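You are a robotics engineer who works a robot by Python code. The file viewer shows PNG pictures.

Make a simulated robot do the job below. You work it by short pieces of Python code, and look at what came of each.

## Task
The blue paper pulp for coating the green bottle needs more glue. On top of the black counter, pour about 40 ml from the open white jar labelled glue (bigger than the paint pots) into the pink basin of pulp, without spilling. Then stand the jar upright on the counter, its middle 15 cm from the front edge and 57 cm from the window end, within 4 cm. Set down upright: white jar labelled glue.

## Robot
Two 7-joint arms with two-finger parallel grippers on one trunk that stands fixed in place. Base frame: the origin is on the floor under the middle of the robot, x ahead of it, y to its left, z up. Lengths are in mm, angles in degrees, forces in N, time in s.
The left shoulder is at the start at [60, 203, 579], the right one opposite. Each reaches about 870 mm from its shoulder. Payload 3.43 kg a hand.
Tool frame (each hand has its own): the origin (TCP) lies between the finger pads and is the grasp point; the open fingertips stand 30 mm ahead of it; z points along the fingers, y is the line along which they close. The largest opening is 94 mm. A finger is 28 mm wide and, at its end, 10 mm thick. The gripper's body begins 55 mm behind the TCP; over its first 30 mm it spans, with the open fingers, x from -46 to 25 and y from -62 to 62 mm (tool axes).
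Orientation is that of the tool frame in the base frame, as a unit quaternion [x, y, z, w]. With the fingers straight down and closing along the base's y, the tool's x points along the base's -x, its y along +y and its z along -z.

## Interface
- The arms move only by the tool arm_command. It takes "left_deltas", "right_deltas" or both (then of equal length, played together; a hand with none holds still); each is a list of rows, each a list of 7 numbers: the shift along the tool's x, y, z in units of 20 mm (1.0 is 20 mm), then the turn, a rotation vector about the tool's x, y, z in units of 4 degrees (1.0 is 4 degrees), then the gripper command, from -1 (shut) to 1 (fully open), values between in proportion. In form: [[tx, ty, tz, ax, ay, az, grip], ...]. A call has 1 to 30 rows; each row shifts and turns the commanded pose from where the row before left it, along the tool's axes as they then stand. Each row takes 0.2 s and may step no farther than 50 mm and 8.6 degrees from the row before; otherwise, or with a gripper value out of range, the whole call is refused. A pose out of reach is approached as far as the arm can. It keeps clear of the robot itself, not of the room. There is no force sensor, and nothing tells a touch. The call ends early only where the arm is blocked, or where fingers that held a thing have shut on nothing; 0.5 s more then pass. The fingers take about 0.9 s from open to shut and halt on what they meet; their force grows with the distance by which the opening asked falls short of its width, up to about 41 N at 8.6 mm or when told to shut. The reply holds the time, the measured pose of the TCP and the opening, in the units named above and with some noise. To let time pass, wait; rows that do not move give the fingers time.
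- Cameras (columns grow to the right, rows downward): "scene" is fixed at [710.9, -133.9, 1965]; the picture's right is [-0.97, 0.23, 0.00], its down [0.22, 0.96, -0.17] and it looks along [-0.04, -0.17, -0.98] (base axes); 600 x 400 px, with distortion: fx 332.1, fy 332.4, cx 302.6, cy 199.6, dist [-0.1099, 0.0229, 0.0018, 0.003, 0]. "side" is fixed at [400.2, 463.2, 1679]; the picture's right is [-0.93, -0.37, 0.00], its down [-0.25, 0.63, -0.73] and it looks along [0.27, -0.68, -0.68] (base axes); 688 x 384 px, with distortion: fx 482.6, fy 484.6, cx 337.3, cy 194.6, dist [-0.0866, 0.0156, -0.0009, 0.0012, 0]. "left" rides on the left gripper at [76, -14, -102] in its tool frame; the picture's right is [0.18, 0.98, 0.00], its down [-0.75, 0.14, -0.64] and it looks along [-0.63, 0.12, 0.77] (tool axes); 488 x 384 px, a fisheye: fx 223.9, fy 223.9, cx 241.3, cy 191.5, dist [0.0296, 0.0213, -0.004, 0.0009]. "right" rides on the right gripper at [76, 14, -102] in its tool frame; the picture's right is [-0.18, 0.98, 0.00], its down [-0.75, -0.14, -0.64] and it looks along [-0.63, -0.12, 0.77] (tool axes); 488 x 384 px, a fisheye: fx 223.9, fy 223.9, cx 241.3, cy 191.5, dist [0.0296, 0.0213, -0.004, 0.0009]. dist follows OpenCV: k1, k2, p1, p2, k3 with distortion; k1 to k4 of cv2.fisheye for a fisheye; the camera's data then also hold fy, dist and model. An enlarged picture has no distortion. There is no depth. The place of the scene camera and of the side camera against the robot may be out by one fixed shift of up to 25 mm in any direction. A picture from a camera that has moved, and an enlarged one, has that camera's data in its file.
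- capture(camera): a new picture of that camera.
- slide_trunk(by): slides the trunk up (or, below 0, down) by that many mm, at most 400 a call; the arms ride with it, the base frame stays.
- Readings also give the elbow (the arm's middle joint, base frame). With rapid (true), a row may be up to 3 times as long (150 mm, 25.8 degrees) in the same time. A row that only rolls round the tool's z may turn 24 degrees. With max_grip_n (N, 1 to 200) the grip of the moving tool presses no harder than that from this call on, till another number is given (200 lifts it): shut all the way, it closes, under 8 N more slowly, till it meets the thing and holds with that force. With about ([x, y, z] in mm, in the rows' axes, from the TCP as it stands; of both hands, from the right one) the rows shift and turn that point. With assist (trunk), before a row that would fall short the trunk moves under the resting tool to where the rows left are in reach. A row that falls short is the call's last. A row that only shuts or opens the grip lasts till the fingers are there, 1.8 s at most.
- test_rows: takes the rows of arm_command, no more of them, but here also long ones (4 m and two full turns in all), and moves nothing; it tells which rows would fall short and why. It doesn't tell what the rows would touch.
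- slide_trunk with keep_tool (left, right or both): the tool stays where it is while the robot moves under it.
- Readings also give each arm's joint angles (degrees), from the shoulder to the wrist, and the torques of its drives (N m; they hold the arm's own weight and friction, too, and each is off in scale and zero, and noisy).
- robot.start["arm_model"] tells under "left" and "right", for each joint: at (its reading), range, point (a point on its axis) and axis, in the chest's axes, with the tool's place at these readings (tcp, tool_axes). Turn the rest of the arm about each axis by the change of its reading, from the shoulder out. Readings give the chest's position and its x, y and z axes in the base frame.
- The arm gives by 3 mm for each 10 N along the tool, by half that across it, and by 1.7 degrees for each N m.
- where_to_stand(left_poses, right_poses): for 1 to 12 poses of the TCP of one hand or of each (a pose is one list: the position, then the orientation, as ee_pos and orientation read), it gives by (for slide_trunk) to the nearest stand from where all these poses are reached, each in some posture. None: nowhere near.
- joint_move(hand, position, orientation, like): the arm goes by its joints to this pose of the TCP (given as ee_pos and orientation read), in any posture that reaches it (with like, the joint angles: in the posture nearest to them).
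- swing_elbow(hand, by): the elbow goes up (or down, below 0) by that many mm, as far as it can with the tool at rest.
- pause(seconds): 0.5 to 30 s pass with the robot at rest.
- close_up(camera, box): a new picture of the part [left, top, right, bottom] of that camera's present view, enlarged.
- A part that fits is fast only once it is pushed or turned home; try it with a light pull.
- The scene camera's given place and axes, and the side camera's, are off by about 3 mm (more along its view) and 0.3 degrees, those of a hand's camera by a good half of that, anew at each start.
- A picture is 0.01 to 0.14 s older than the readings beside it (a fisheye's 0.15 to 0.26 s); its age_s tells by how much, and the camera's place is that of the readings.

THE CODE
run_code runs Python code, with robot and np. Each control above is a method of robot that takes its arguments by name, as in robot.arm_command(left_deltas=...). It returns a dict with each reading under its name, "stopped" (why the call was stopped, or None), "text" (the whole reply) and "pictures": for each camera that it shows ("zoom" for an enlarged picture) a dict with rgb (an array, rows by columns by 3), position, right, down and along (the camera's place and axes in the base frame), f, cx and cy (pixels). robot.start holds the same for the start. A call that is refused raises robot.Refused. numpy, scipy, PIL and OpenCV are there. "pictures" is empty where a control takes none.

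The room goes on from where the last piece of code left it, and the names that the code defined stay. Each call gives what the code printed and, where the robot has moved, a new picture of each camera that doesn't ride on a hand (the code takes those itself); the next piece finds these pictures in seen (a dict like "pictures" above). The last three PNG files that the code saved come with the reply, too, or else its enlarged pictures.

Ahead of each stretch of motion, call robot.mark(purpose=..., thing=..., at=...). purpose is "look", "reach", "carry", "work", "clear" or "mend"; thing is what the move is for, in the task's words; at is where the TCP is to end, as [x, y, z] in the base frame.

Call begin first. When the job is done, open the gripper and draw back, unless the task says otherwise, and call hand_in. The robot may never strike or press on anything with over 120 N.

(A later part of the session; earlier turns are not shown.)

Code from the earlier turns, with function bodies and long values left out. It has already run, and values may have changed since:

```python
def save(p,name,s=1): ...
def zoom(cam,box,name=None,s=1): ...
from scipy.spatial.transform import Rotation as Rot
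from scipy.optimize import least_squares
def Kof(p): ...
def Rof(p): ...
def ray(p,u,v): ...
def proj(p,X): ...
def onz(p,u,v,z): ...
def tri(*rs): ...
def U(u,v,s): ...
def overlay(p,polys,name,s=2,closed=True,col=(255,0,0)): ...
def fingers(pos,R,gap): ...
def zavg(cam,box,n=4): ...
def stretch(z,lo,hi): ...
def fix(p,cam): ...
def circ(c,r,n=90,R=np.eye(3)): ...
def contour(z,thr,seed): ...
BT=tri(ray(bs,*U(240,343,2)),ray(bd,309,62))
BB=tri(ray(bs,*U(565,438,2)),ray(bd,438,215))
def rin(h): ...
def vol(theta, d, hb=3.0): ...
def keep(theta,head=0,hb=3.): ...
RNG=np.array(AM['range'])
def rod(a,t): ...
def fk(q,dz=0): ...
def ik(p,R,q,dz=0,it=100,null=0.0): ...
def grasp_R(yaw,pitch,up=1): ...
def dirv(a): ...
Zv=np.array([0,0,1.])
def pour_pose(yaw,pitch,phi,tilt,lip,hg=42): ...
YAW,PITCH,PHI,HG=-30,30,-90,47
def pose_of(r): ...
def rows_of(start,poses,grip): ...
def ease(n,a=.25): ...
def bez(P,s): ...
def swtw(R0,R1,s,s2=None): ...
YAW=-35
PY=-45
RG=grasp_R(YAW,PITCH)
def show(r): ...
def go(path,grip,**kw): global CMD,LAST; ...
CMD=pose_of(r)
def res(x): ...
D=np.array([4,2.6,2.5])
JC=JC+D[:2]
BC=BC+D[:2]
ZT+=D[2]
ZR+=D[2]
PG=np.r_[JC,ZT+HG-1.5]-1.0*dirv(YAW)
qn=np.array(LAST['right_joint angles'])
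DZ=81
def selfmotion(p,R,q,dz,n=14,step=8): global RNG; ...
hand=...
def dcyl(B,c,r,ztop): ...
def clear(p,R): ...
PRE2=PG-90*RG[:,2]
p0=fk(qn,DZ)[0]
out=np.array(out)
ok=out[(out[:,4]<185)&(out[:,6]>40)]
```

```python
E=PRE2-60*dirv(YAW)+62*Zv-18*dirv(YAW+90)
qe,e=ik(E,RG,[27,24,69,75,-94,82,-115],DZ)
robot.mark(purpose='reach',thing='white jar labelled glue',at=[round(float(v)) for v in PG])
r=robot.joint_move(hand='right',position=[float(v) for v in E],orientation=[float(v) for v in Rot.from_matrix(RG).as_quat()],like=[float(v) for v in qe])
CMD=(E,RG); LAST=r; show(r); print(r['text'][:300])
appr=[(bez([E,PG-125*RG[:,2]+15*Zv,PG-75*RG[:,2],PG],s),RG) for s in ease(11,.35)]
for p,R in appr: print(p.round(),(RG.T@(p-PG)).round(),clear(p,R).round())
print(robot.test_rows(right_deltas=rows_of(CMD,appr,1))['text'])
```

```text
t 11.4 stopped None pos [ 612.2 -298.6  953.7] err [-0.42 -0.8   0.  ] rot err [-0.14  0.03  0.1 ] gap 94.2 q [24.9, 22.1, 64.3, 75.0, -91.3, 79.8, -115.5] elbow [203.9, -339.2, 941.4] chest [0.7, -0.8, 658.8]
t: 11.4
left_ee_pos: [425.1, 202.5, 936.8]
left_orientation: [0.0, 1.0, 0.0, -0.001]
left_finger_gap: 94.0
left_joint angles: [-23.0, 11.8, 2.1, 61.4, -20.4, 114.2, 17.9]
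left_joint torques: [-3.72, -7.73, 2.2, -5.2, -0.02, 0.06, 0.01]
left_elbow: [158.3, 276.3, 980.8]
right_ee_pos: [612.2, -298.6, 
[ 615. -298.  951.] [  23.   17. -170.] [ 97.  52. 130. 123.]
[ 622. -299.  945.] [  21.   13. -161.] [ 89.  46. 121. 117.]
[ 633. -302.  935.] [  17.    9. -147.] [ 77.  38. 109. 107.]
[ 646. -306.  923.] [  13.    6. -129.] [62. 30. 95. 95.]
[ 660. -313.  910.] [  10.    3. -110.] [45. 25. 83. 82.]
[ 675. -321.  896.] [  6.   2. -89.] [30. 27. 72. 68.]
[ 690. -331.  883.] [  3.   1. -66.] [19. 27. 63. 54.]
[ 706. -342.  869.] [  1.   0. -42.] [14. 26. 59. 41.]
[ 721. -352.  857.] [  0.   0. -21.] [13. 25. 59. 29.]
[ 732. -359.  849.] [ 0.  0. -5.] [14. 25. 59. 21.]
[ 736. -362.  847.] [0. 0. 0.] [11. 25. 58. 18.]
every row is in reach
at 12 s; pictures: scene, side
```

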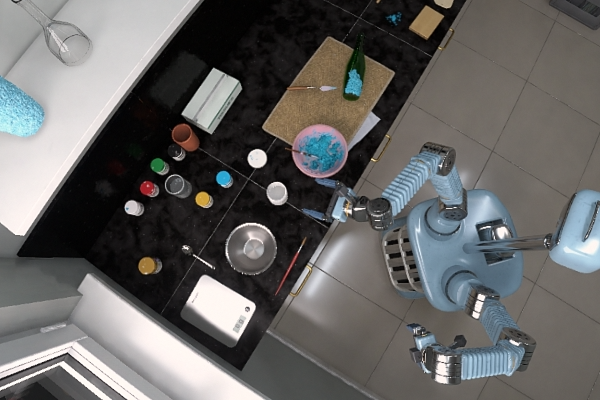

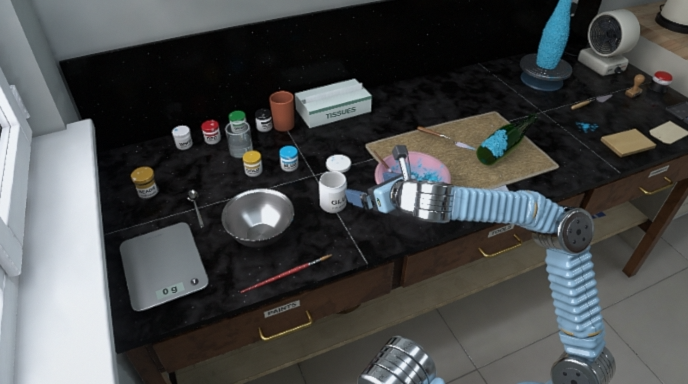

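```python
LIP=np.array([552,-484,926.])
p_up,R_up=pour_pose(PY,PITCH,PHI,0,LIP+[0,0,55],HG)
carry=[(bez([PG,PG+[0,0,110],p_up+[60,50,20],p_up],s),grasp_R(YAW+(PY-YAW)*s,PITCH)) for s in ease(8)]
tilt=[pour_pose(PY,PITCH,PHI,t,LIP+[0,0,55*max(0,1-t/60)],HG) for t in np.arange(8,89,8)]
q=np.array(LAST['right_joint angles'])
for i,(p,R) in enumerate(appr+carry+tilt):
    q,e=ik(p,R,q,DZ)
    if i%2: print(i,q.round(),round(e,3),fk(q,DZ)[2][3].round())
t=robot.test_rows(right_deltas=rows_of(CMD,appr+carry+tilt,1))['text']; print(t)
if t.startswith('every'):
    r=go(appr+[appr[-1]],[1]*len(appr)+[-1],max_grip_n=22); RGR=r
    H2=robot.capture(camera='right')['pictures']['right']; save(H2,'a.png',2.5); print(H2['position'],CMD[0]+CMD[1]@[76,14,-102])
    A1=fix(zavg('scene',[247,170,319,218],1),'scene'); A2=fix(zavg('side',[290,150,410,218],1),'side')
    overlay(A1,[circ([*JC,ZR],31.6)],'b.png');overlay(A2,[circ([*JC,ZR],31.6)],'c.png')
```

```text
1 [  24.   24.   63.   74.  -93.   79. -115.] 0.0 [ 214. -340.  936.]
3 [  23.   27.   62.   73.  -95.   78. -114.] 0.0 [ 232. -342.  924.]
5 [  24.   32.   60.   71.  -98.   75. -114.] 0.0 [ 251. -346.  908.]
7 [  23.   36.   58.   67. -101.   71. -115.] 0.0 [ 273. -349.  888.]
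9 [  22.   41.   56.   61. -103.   69. -117.] 0.0 [ 292. -348.  870.]
11 [  20.   41.   56.   56. -103.   70. -121.] 0.0 [ 298. -339.  869.]
13 [  17.   38.   57.   49. -100.   75. -127.] 0.0 [ 287. -326.  888.]
15 [  28.   28.   61.   60.  -95.   76. -125.] 0.0 [ 232. -355.  917.]
17 [  47.   16.   65.   74.  -85.   69. -121.] 0.0 [ 160. -369.  945.]
19 [  55.   12.   68.   78.  -79.   61. -114.] 0.0 [ 137. -365.  954.]
21 [  64.    8.   70.   82.  -71.   48. -103.] 0.0 [ 116. -356.  964.]
23 [ 74.   2.  70.  87. -61.  31. -93.] 0.0 [  99. -334.  976.]
25 [ 79.  -4.  66.  92. -48.  13. -87.] 0.0 [  91. -308.  987.]
27 [ 76.  -6.  58.  96. -38.   0. -82.] 0.0 [  86. -299.  990.]
29 [ 73.  -7.  53.  99. -31. -11. -75.] 0.0 [  82. -296.  991.]
every row is in reach
t 15.7 stopped None pos [ 736.  -361.6  847.6] err [0.06 0.58 0.9 ] rot err [-0.04 -0.1   0.32] gap 68.5 q [22.5, 40.4, 55.5, 61.0, -102.4, 67.6, -117.6] elbow [289.3, -345.5, 870.1] chest [0.9, -0.8, 659.3]
[ 686.1 -345.1  963.2] [ 686.68 -344.78  963.52]
at 16 s; pictures: scene, side, a.png, b.png, c.png
```

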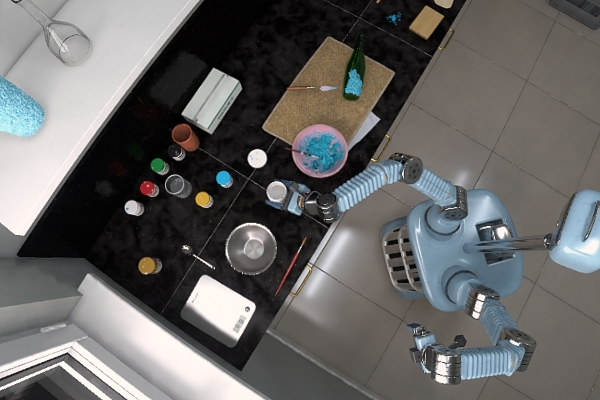

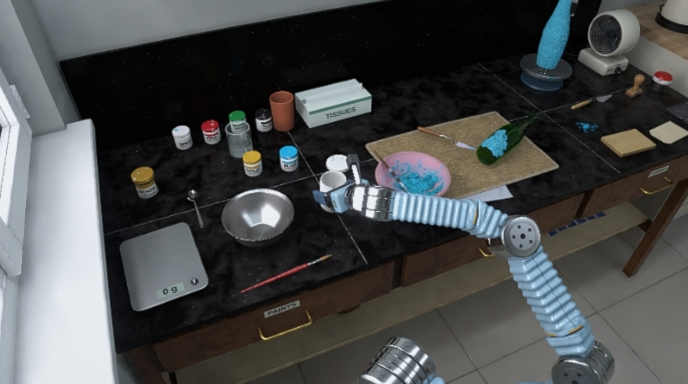

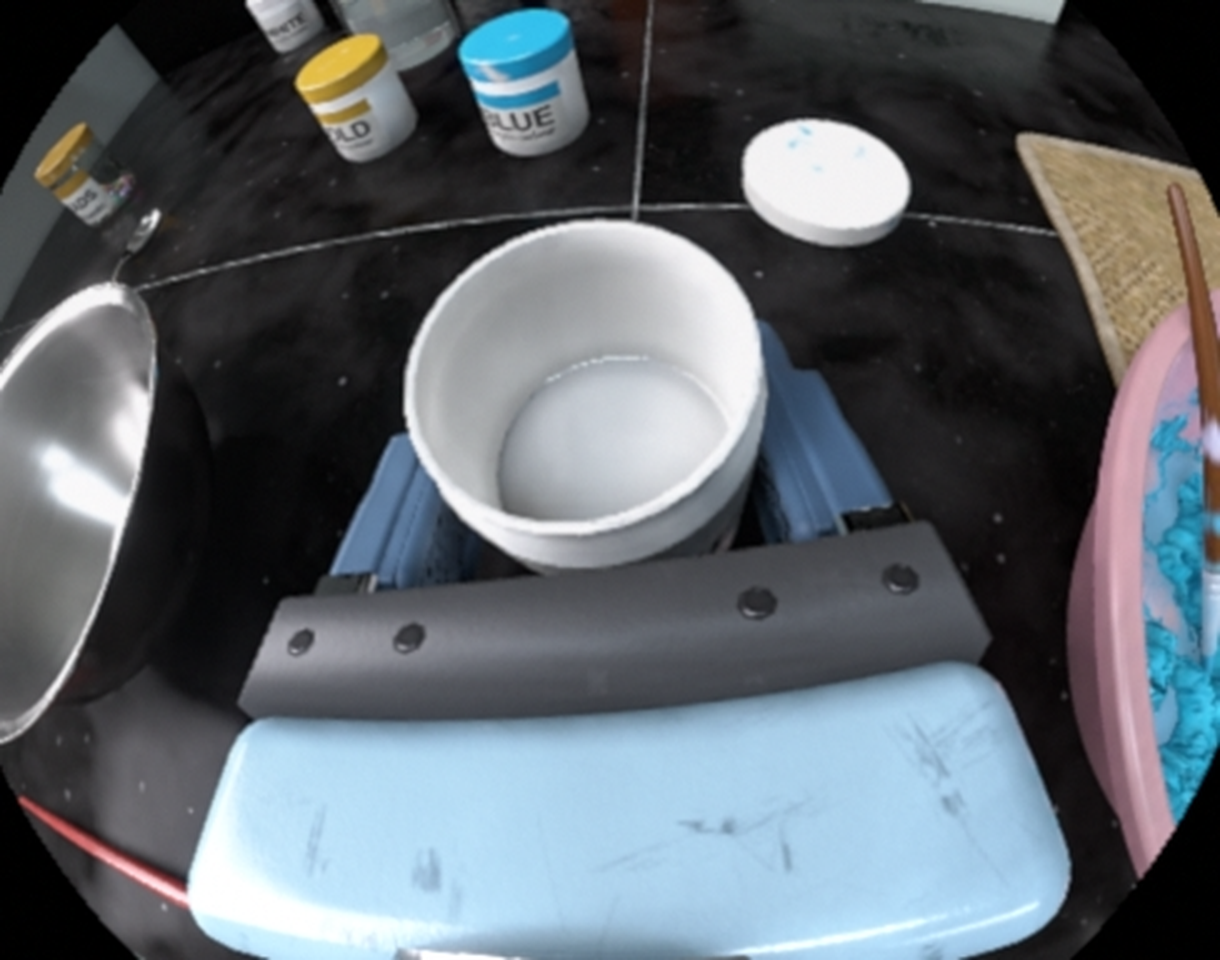

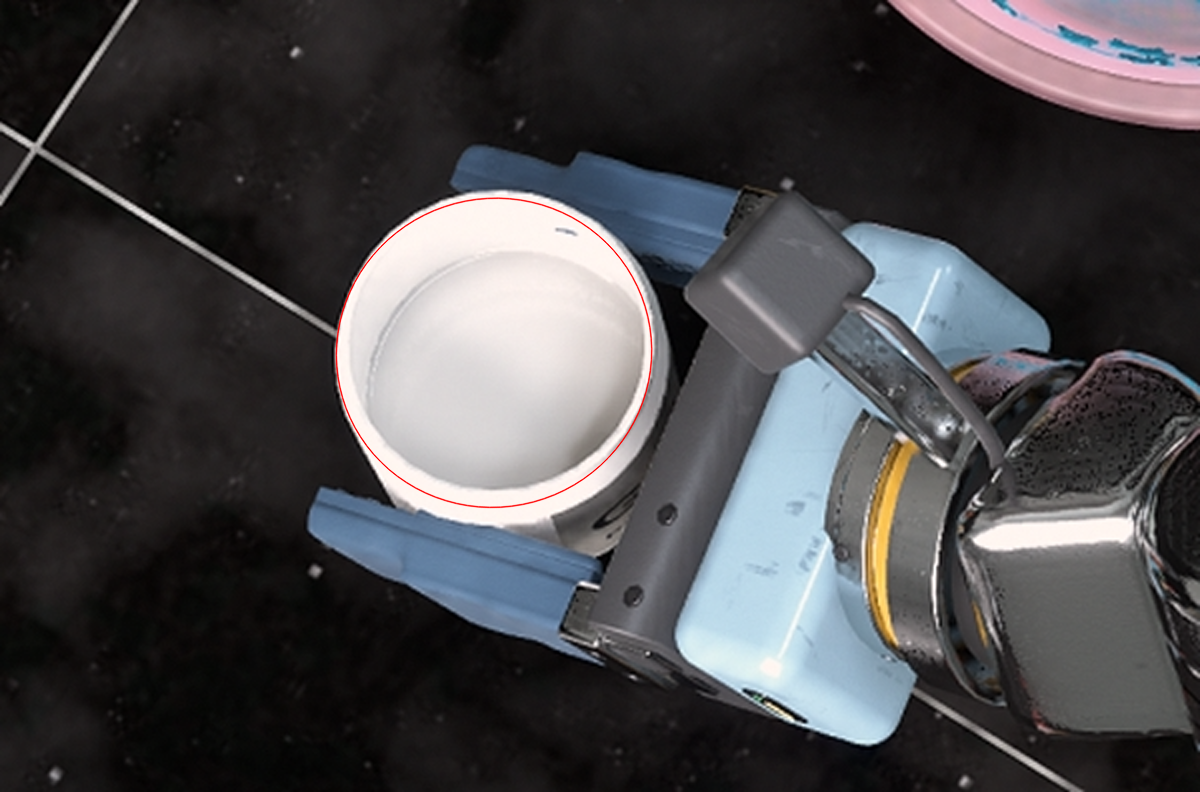

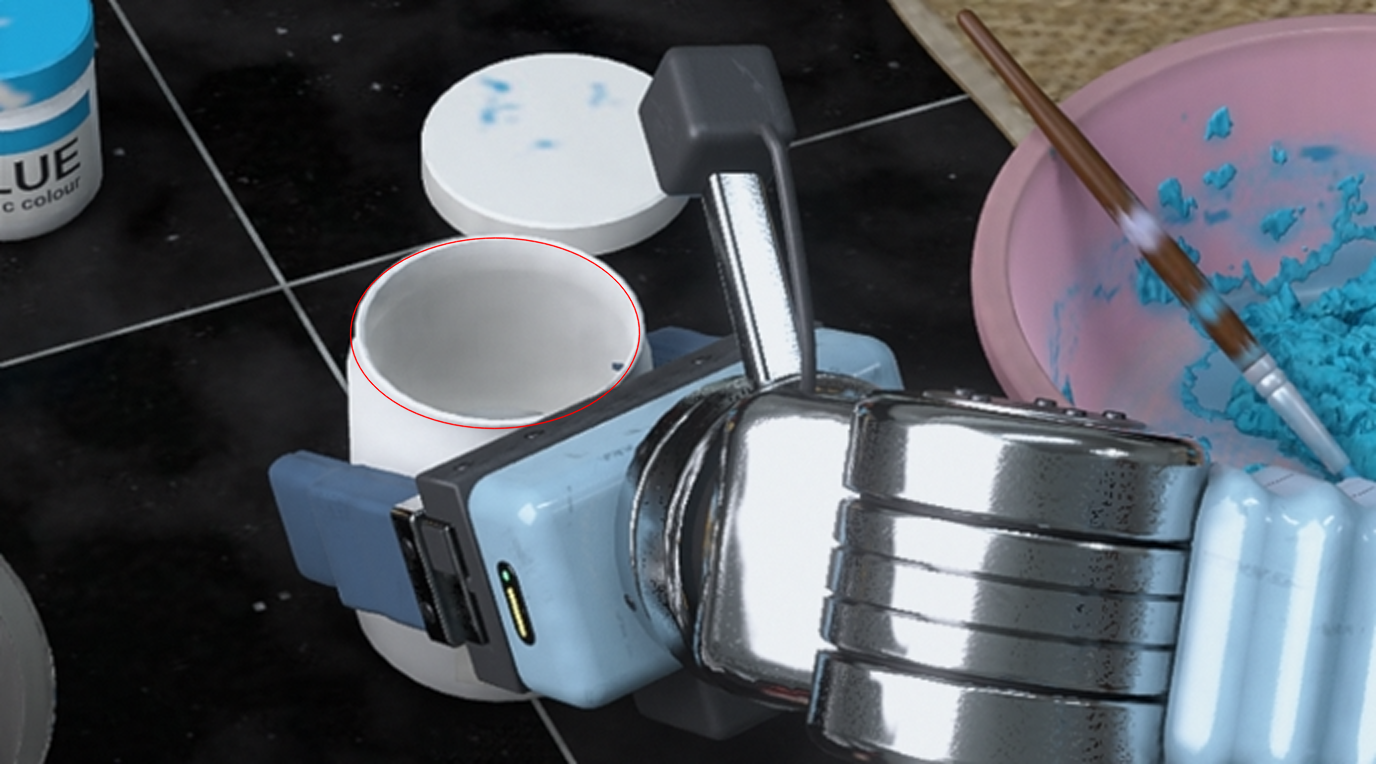

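```python
BOX=[145,75,325,225]
G0=zavg('right',BOX,4); save(stretch(G0,110,255),'a.png',3); print({k:v for k,v in G0.items() if k not in('rgb','flt')},G0['rgb'].shape)
A1=fix(zavg('scene',[253,177,301,209],3),'scene'); save(stretch(A1,120,255),'b.png',2.5)
for py in(-35,-45,-55,-65):
    p_up,R_up=pour_pose(py,PITCH,PHI,0,LIP+[0,0,55],HG)
    carry=[(bez([PG,PG+[0,0,110],p_up+[60,50,20],p_up],s),grasp_R(YAW+(py-YAW)*s,PITCH)) for s in ease(8)]
    tilt=[pour_pose(py,PITCH,PHI,t,LIP+[0,0,55*max(0,1-t/60)],HG) for t in np.arange(8,89,8)]
    q=np.array(LAST['right_joint angles'])
    for i,(p,R) in enumerate(carry+tilt):
        q,e=ik(p,R,q,DZ)
        if i in(3,7,14,16,18): print(py,i,q.round(),round(e,3),fk(q,DZ)[2][3].round(),clear(p,R)[1].round())
```

```text
{'position': array([ 686.1, -345.1,  963.2]), 'right': array([-0.64, -0.75, -0.16]), 'down': array([-0.68,  0.65, -0.33]), 'along': array([ 0.36, -0.1 , -0.93]), 'f': 527.4, 'cx': 262.7, 'cy': 360.7, 'age_s': 0.213} (488, 488, 3)
-35 3 [  25.   32.   61.   57.  -94.   72. -129.] 0.0 [ 250. -350.  906.] 42.0
-35 7 [  65.    8.   73.   80.  -70.   54. -131.] 0.0 [ 117. -357.  963.] 42.0
-35 14 [  65.   -4.   48.   92.   18.   13. -155.] 0.0 [  84. -310.  987.] -4.0
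-35 16 [ -24.   -5.  -38.   95.   43.    7. -172.] 0.0 [  69. -341.  976.] 4.0
-35 18 [ -65.  -17.  -68.   98.   45.   -3. -172.] 0.0 [  53. -405.  939.] 20.0
-45 3 [  20.   33.   58.   53.  -97.   76. -127.] 0.0 [ 263. -338.  903.] 42.0
-45 7 [  50.   13.   65.   76.  -82.   67. -120.] 0.0 [ 146. -364.  952.] 42.0
-45 14 [ 76.  -3.  64.  92. -50.  13. -85.] 0.0 [  90. -310.  986.] -4.0
-45 16 [ 76.  -6.  58.  96. -41.   0. -79.] 0.0 [  86. -299.  990.] 4.0
-45 18 [ 76.  -7.  55.  99. -33. -12. -73.] 0.0 [  83. -294.  991.] 20.0
-55 3 [  16.   36.   55.   49. -101.   80. -125.] 0.0 [ 277. -324.  899.] 42.0
-55 7 [  38.   18.   58.   71.  -90.   78. -114.] 0.0 [ 178. -363.  941.] 42.0
-55 14 [ 64.   2.  61.  91. -84.  30. -54.] 0.0 [ 102. -335.  975.] -4.0
-55 16 [  67.   -2.   58.   95. -103.   19.  -19.] 0.0 [  92. -318.  983.] 4.0
-55 18 [  64.   -4.   51.   99. -140.   18.   32.] 0.0 [  86. -311.  986.] 20.0
-65 3 [  12.   38.   52.   43. -104.   83. -124.] 0.0 [ 291. -308.  893.] 42.0
-65 7 [  29.   24.   53.   63.  -97.   89. -110.] 0.0 [ 213. -355.  928.] 42.0
-65 14 [ 54.   9.  60.  88. -95.  47. -45.] 0.0 [ 126. -355.  962.] -4.0
-65 16 [  59.    5.   59.   93. -106.   38.  -19.] 0.0 [ 110. -342.  971.] 4.0
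-65 18 [  62.    2.   58.   97. -123.   35.   13.] 0.0 [ 100. -331.  977.] 20.0
at 16 s; pictures: a.png, b.png
```

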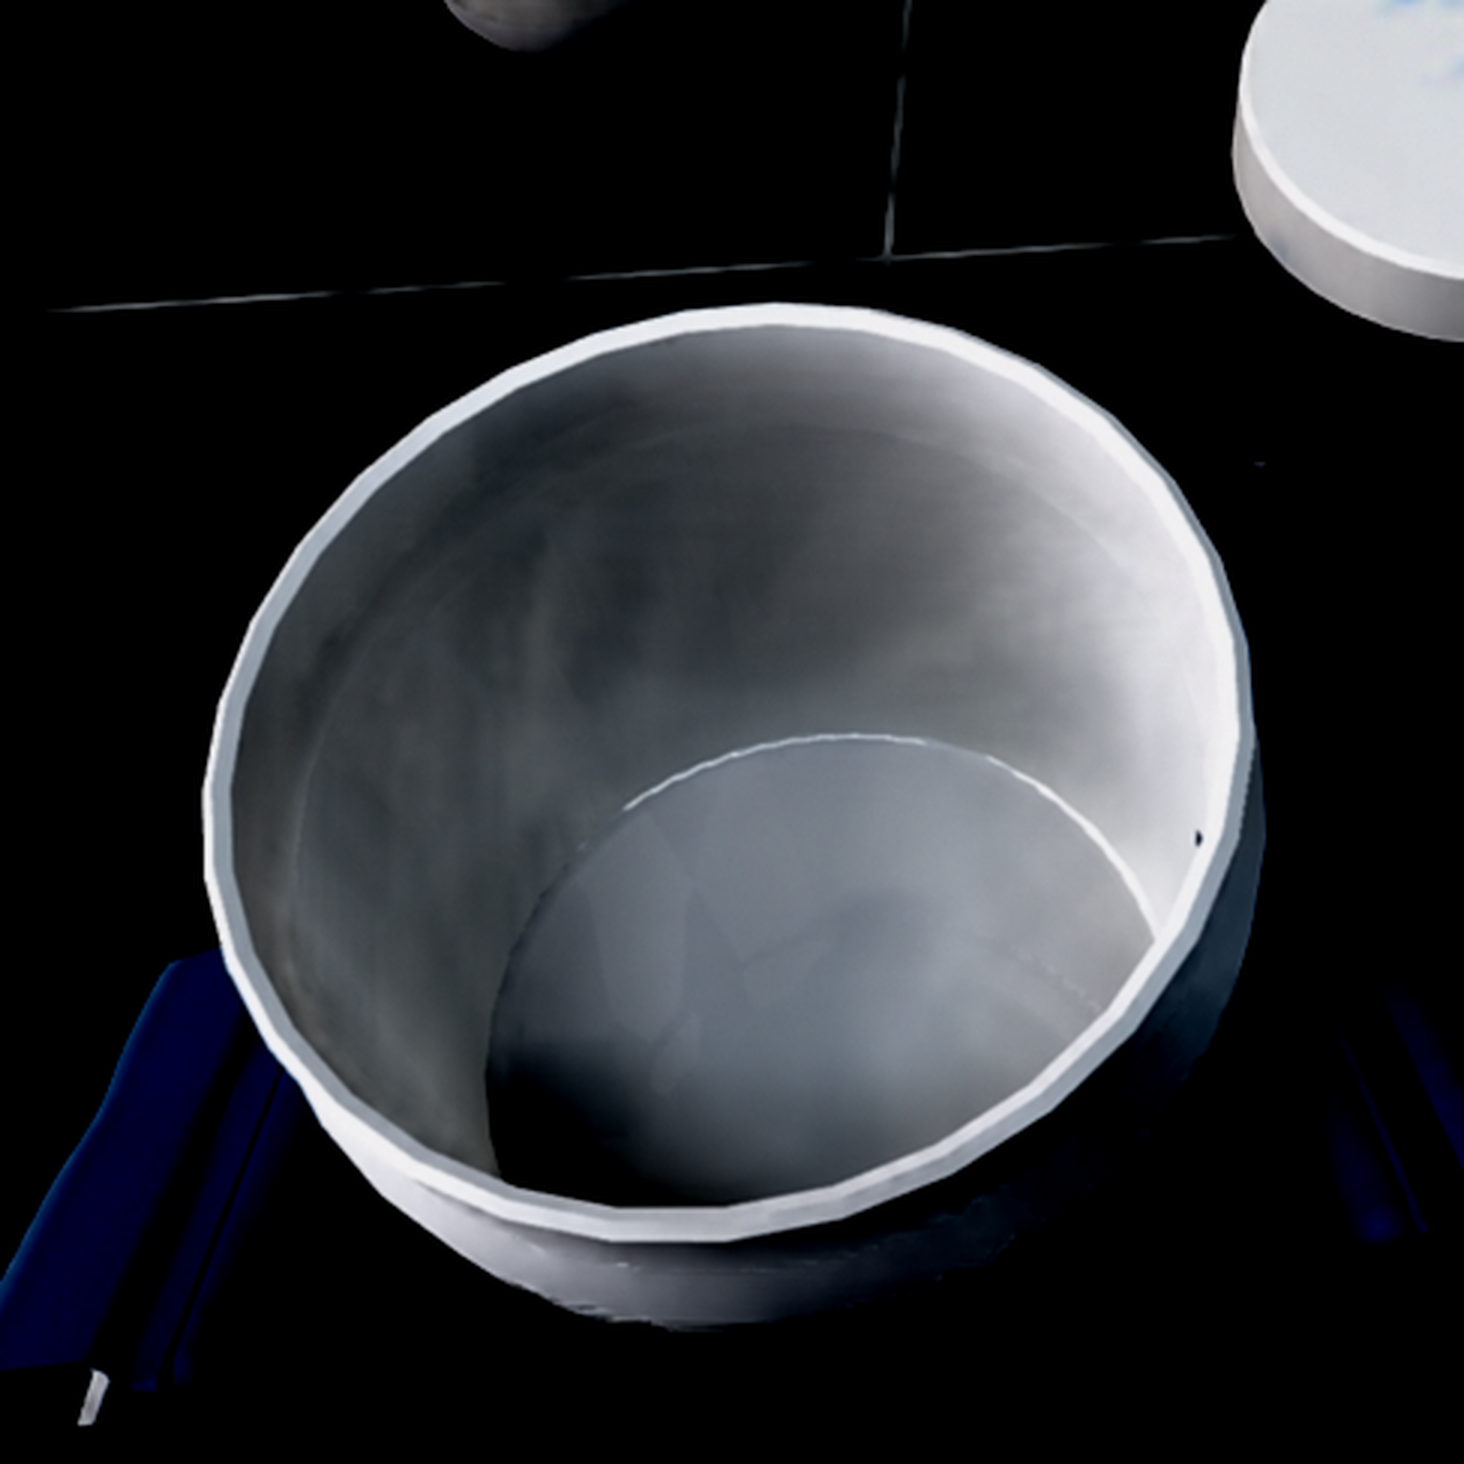

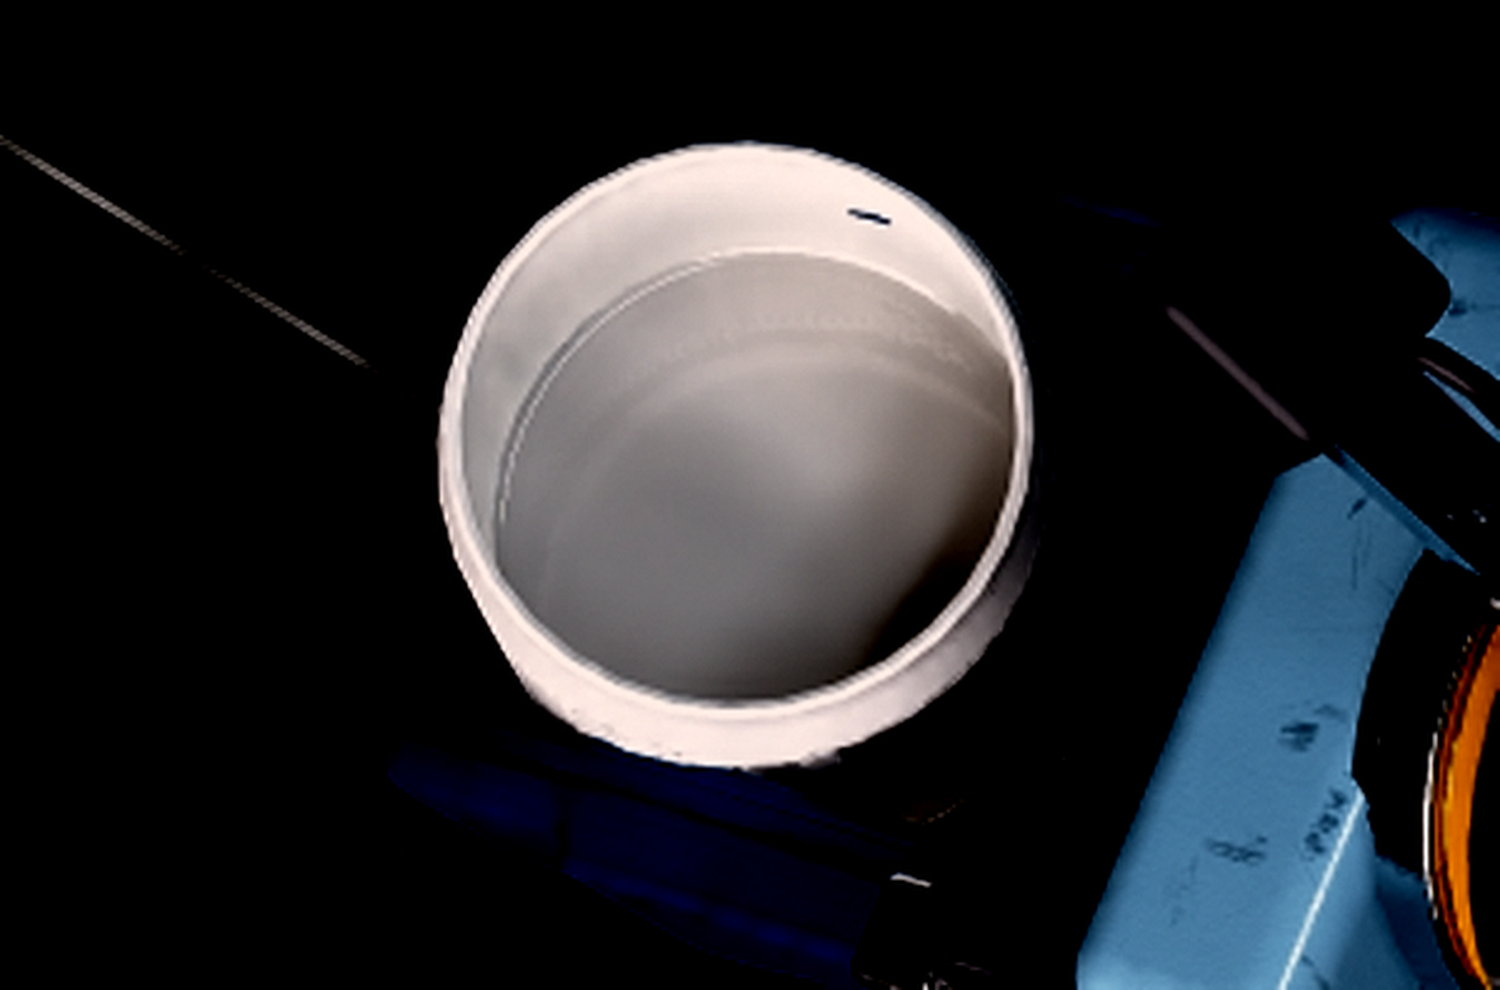

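```python
def ortho(M): u,_,v=np.linalg.svd(M); return u@v
ro=[U(*q,3) for q in [(776,303),(683,311),(594,334),(508,369),(430,417),(359,477),(297,546),(253,621),(219,706),(203,793),(205,878),(224,965),(610,1241),(728,1242),(503,1216),(842,1218),(953,1174),(1050,1112),(1135,1032),(1198,940),(1238,842),(1254,741),(1247,646),(1220,560),(1172,479),(1110,414),(1038,365),(957,329),(870,308)]]
ri=[U(*q,3) for q in [(775,324),(687,333),(602,353),(521,388),(447,433),(378,490),(321,555),(277,627),(246,706),(231,789),(233,867),(251,946),(515,1185),(615,1207),(724,1206),(832,1184),(938,1143),(1030,1083),(1108,1009),(1168,922),(1206,830),(1222,735),(1217,645),(1190,565),(1146,490)]]
lq=[U(*q,3) for q in [(497,1170),(485,1090),(500,990),(545,895),(628,806),(735,755),(850,736),(990,759),(1085,825),(1150,925)]]
shd=[U(*q,3) for q in [(297,850),(310,760),(800,424),(1000,455),(1110,550)]]
def onpl(p,uv,c,n):
    o,d=ray(p,*uv); return o+d*((c-o)@n)/(d@n)
def res(x,free=True):
    n=np.array([x[3],x[4],1.]) if free else Zv
    return [np.linalg.norm(onpl(G0,q,x[:3],n)-x[:3])-31.6 for q in ro]
o=least_squares(res,[*JC,ZR,0,0]); print(o.x[:3],np.degrees(o.x[3:]),np.std(o.fun))
o2=least_squares(lambda x:res(x,False),[*JC,ZR]); print(o2.x,np.std(o2.fun))
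for c,n in((o.x[:3],np.r_[o.x[3:],1]),(o2.x,Zv)):
    print('inner',np.mean([np.linalg.norm(onpl(G0,q,c,n)-c) for q in ri]))
    for nm,pp in(('liq',lq),('shoulder',shd)):
        f=least_squares(lambda x:[np.linalg.norm(onpl(G0,q,c-x[0]*n,n)-(c-x[0]*n))-x[1] for q in pp],[30,31]); print(nm,f.x,f.fun)
```

```text
[ 737.3  -364.79  883.9 ] [-0.5   0.02] 0.05270107035121091
[ 737.25 -364.71  884.15] 0.08404955046751537
inner 29.752324728297843
liq [53.1  31.64] [ 0.42  0.3   0.06  0.04  0.24 -0.24 -0.25  0.21 -0.17 -0.62]
shoulder [ 8.61 29.8 ] [-0.28 -0.03 -0.4   0.8  -0.09]
inner 29.758885378658597
liq [51.7  31.24] [ 0.55  0.41  0.16  0.12  0.28 -0.25 -0.32  0.08 -0.31 -0.72]
shoulder [ 8.32 29.6 ] [-0.27 -0.01 -0.38  0.77 -0.1 ]
at 16 s; pictures: none, as the robot has not moved
```

```python
# jar frame (origin bottom centre, x toward the pouring lip, z up the axis) in the tool and camera frames
nj=np.array([np.radians(-.25),0,1.]); nj/=np.linalg.norm(nj); dj=dirv(YAW+PHI); dj-=nj*(dj@nj); dj/=np.linalg.norm(dj)
RJ=np.c_[dj,np.cross(nj,dj),nj]; OJ=np.array([737.27,-364.75,884.0])-83.5*nj
Rc=ortho(Rof(G0)); JinC=(Rc@(OJ-G0['position']),Rc@RJ)
PY=-60; LIP=np.array([557,-481,928.])
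def pp(t): return pour_pose(PY,PITCH,PHI,t,LIP+[0,0,.75*max(0,72-t)],HG)
def jarpts(p,R):
    M=R@RG.T; return (np.r_[circ([0,0,-HG+1],33.5,36),circ([0,0,83.5-HG],32,36)])@M.T+p
def R_of(yaw,t): return rod(np.cross(Zv,dirv(yaw+PHI)),np.radians(t))@grasp_R(yaw,PITCH)
def sm(x): x=np.clip(x,0,1); return x*x*(3-2*x)
N=25; path=[]
for i in range(1,N+1):
    s=sm(i/17); t=58*sm((i-7)/(N-7)); pe=pp(t)[0]
    path.append((bez([PG,PG+[0,0,130],pe+[130,80,20],pe],s),R_of(YAW+(PY-YAW)*sm((i-3)/15),t)))
brush=np.linspace(BT[0],BB[0],20)+D
for p,R in path:
    Jp=jarpts(p,R); A=np.r_[Jp,hand@R.T+p]
    print(p.round(),clear(p,R)[1:].round(),round(dcyl(Jp,BC,97,875)),round(np.linalg.norm(A[:,None]-brush,axis=2).min()))
rw=rows_of(CMD,path,-1); print(np.linalg.norm(np.array(rw)[:,:3],axis=1).max()*20,np.linalg.norm(np.array(rw)[:,3:6],axis=1).max()*4)
print(robot.test_rows(right_deltas=rows_of(CMD,path+[pp(t) for t in(64,70,76,82,88)],-1))['text'])
```

```text
[ 736. -362.  851.] [25. 58. 22.] 69 88
[ 736. -362.  861.] [26. 59. 33.] 69 86
[ 735. -363.  876.] [26. 60. 48.] 69 82
[ 734. -364.  893.] [34. 61. 65.] 67 78
[ 732. -365.  911.] [47. 66. 83.] 65 77
[ 729. -369.  927.] [53. 75. 98.] 60 74
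[ 723. -373.  940.] [ 56.  88. 111.] 56 70
[ 714. -380.  949.] [ 55. 102. 120.] 51 67
[ 703. -388.  955.] [ 53. 117. 124.] 44 64
[ 690. -397.  957.] [ 50. 133. 124.] 37 60
[ 674. -408.  956.] [ 47. 151. 121.] 32 57
[ 657. -419.  954.] [ 41. 169. 115.] 28 51
[ 640. -431.  951.] [ 35. 188. 108.] 23 43
[ 623. -441.  948.] [ 28. 207. 101.] 19 38
[ 609. -450.  946.] [ 21. 223.  95.] 15 37
[ 600. -456.  944.] [ 16. 235.  90.] 13 38
[ 597. -458.  944.] [ 13. 241.  87.] 12 39
[ 598. -457.  944.] [ 11. 244.  84.] 12 39
[ 599. -457.  945.] [  9. 246.  83.] 13 39
[ 599. -457.  945.] [  8. 250.  81.] 14 39
[ 599. -457.  945.] [  7. 253.  81.] 15 40
[ 599. -457.  946.] [  6. 256.  80.] 16 41
[ 599. -457.  946.] [  6. 258.  80.] 17 39
[ 598. -457.  946.] [  6. 260.  80.] 18 38
[ 598. -457.  946.] [  6. 260.  79.] 18 38
21.145781736966832 5.021921179161782
every row is in reach
at 16 s; pictures: scene, side
```

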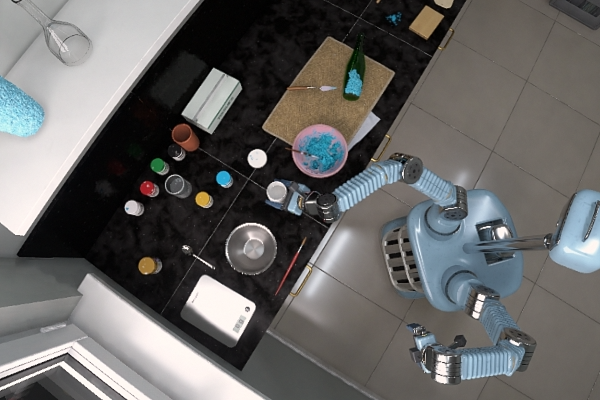

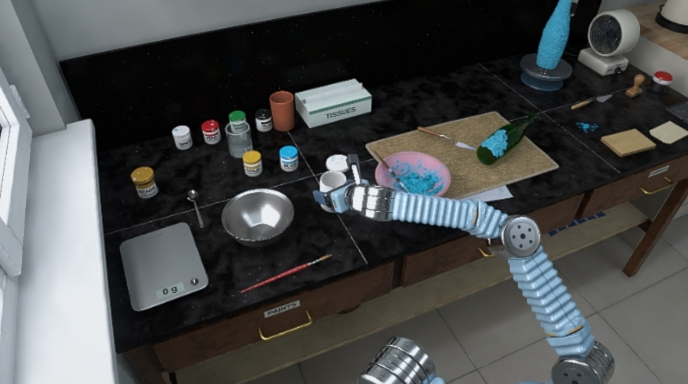

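```python
LIP[2]=932
path=[]
for i in range(1,N+1):
    s=sm(i/17); t=58*sm((i-7)/(N-7)); pe=pp(t)[0]
    path.append((bez([PG,PG+[0,0,130],pe+[130,80,20],pe],s),R_of(YAW+(PY-YAW)*sm((i-3)/15),t)))
robot.mark(purpose='carry',thing='white jar labelled glue',at=[round(float(v)) for v in path[-1][0]])
r=go(path,-1); TILT=58
def jarpose(z):
    Rc=ortho(Rof(z)); return z['position']+Rc.T@JinC[0],Rc.T@JinC[1]
def rin(h): return np.interp(h,[0,3,6,70,76,83.5],[29,29,31.3,31.3,29.75,29.75])
from scipy.optimize import brentq
def liqline(z,V,hb=3.):
    O,R=jarpose(z); up=R.T@Zv; th=np.degrees(np.arccos(up[2])); d=brentq(lambda d:vol(th,d,hb)-V,-40,90); pts=[]
    for a in np.radians(np.arange(-180,180,2.)):
        f=lambda h:rin(h)*(np.cos(a)*up[0]+np.sin(a)*up[1])+h*up[2]-d
        if f(hb)>0: continue
        h=83.5 if f(83.5)<0 else brentq(f,hb,83.5); pts.append([rin(h)*np.cos(a),rin(h)*np.sin(a),h])
    return np.array(pts)@R.T+O
def gauge(Vs,n=1,lo=90):
    z=zavg('right',BOX,n); O,R=jarpose(z); print('tilt',np.degrees(np.arccos(R[2,2])),'lip',O+R@[31,0,83.5])
    zz=dict(z); zz['rgb']=stretch(z,lo,255); save(zz,'a.png',3)
    overlay(zz,[circ(O+83.5*R[:,2],31.6,90,R)]+[liqline(z,V) for V in Vs],'b.png',3); return z
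G1=gauge([88])
zs=zoom('side',[340,110,520,220],'c.png',2)
```

```text
t 21.2 stopped None pos [ 598.7 -457.6  948.8] err [ 0.39 -0.45 -1.16] rot err [ 0.01  0.21 -0.19] gap 68.3 q [60.3, 6.8, 64.3, 87.0, -90.4, 41.0, -49.6] elbow [118.4, -354.0, 966.0] chest [0.6, -1.0, 659.0]
tilt 57.86605116897647 lip [ 556.85 -483.72  942.53]
c.png {'f': 1662.2, 'cx': 20.4, 'cy': 293.8} (382, 688, 3)
at 22 s; pictures: scene, side, a.png, b.png, c.png
```

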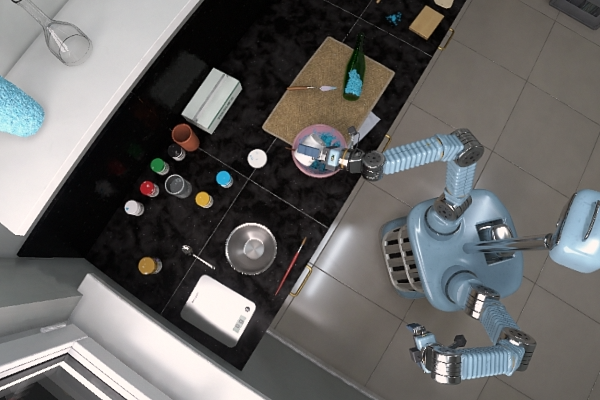

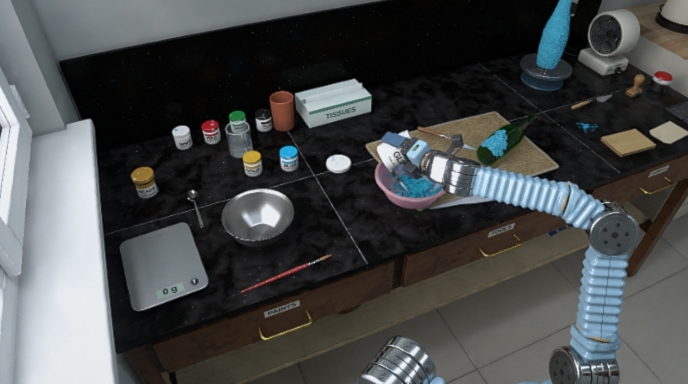

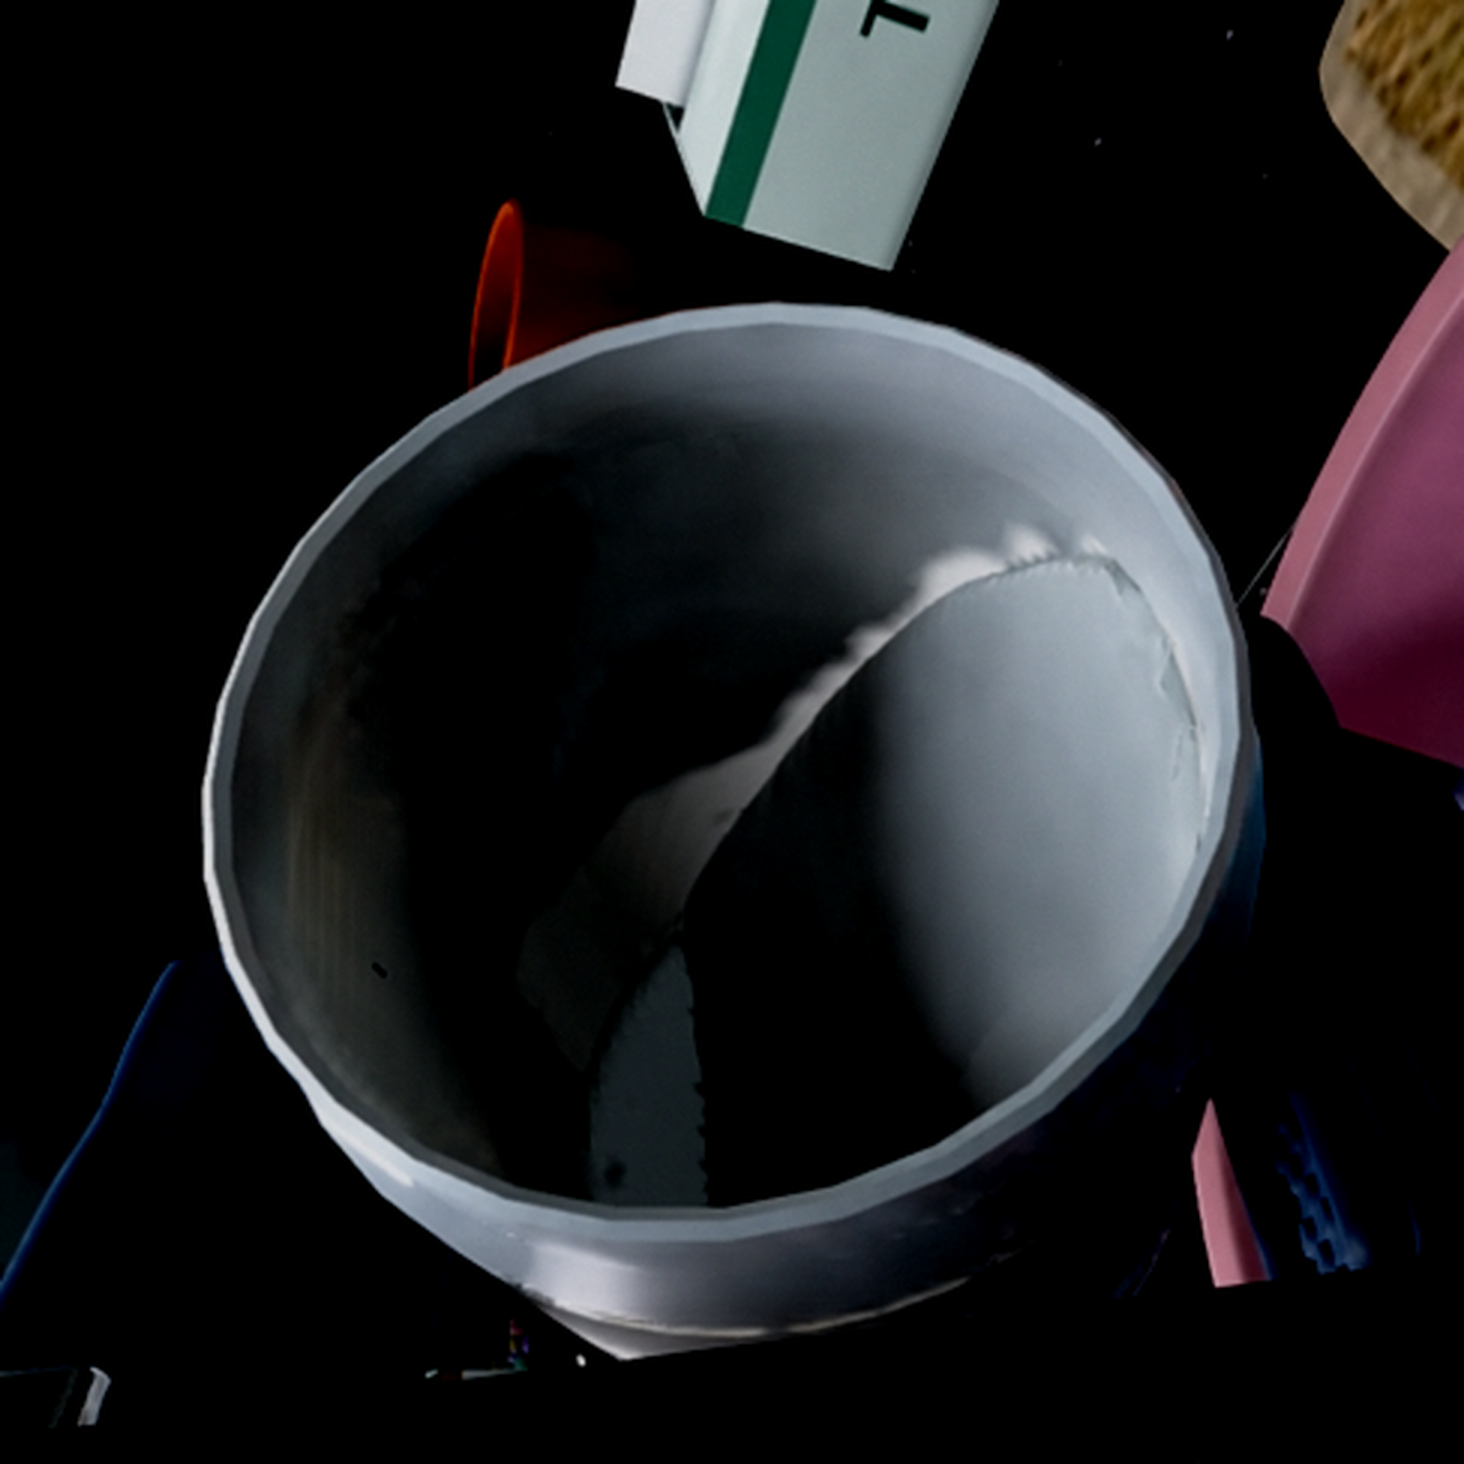

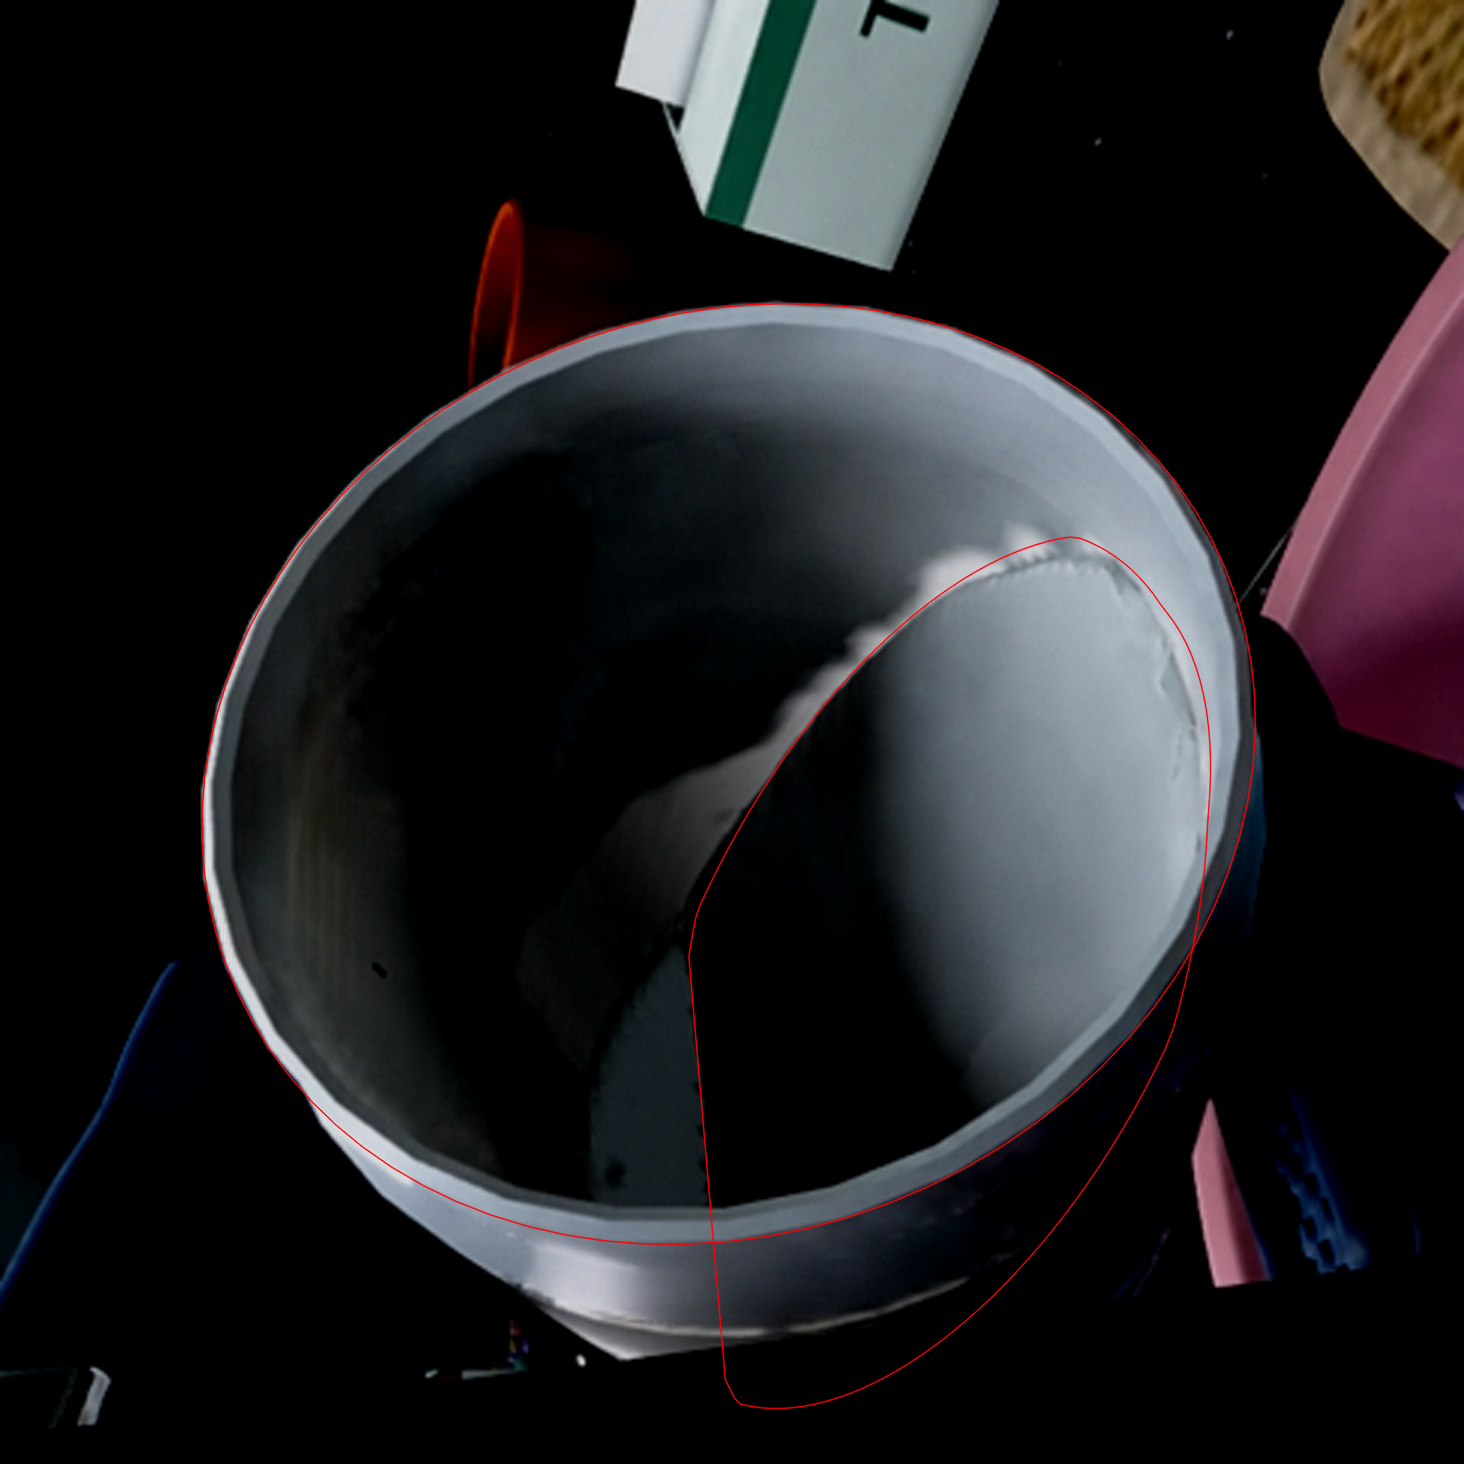

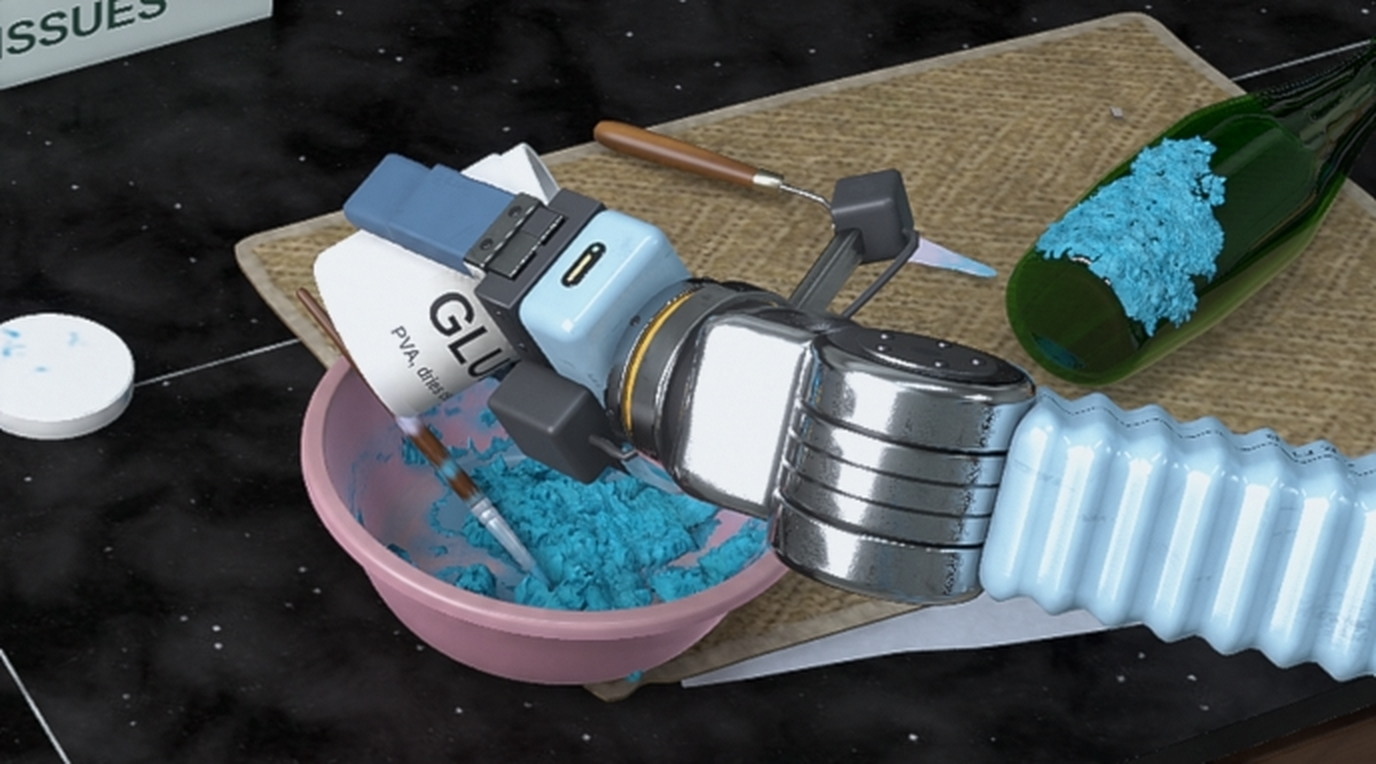

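```python
def gauge(Vs,n=1,lo=30,hi=220):
    z=zavg('right',BOX,n); O,R=jarpose(z); print('tilt',np.degrees(np.arccos(R[2,2])),'lip',O+R@[31,0,83.5])
    zz=dict(z); zz['rgb']=stretch(z,lo,hi)
    overlay(zz,[liqline(z,V) for V in Vs],'b.png',3); return z
def tilt_to(t,n):
    global TILT
    r=go([pp(TILT+(t-TILT)*s) for s in ease(n,.3)],-1); TILT=t; return r
robot.mark(purpose='work',thing='pour glue from the white jar into the pink basin of pulp',at=[round(float(v)) for v in pp(72)[0]])
r=tilt_to(72,8)
c=robot.capture(camera='right'); H3=c['pictures']['right']; print(c.get('t'))
zs=robot.close_up(camera='scene',box=[275,120,371,184])['pictures']['zoom']
G2=gauge([88,68,48])
save(H3,'a.png',2.5); save(zs,'c.png',2)
```

```text
t 25.0 stopped None pos [ 595.7 -459.   950.9] err [ 0.18 -0.24  0.13] rot err [0.2  0.18 0.1 ] gap 68.3 q [64.2, 2.1, 61.4, 92.8, -101.9, 30.0, -22.1] elbow [103.7, -334.9, 976.3] chest [0.6, -1.0, 659.0]
None
tilt 72.03798212146147 lip [ 555.3  -482.67  933.06]
at 25 s; pictures: scene, side, b.png, a.png, c.png
```

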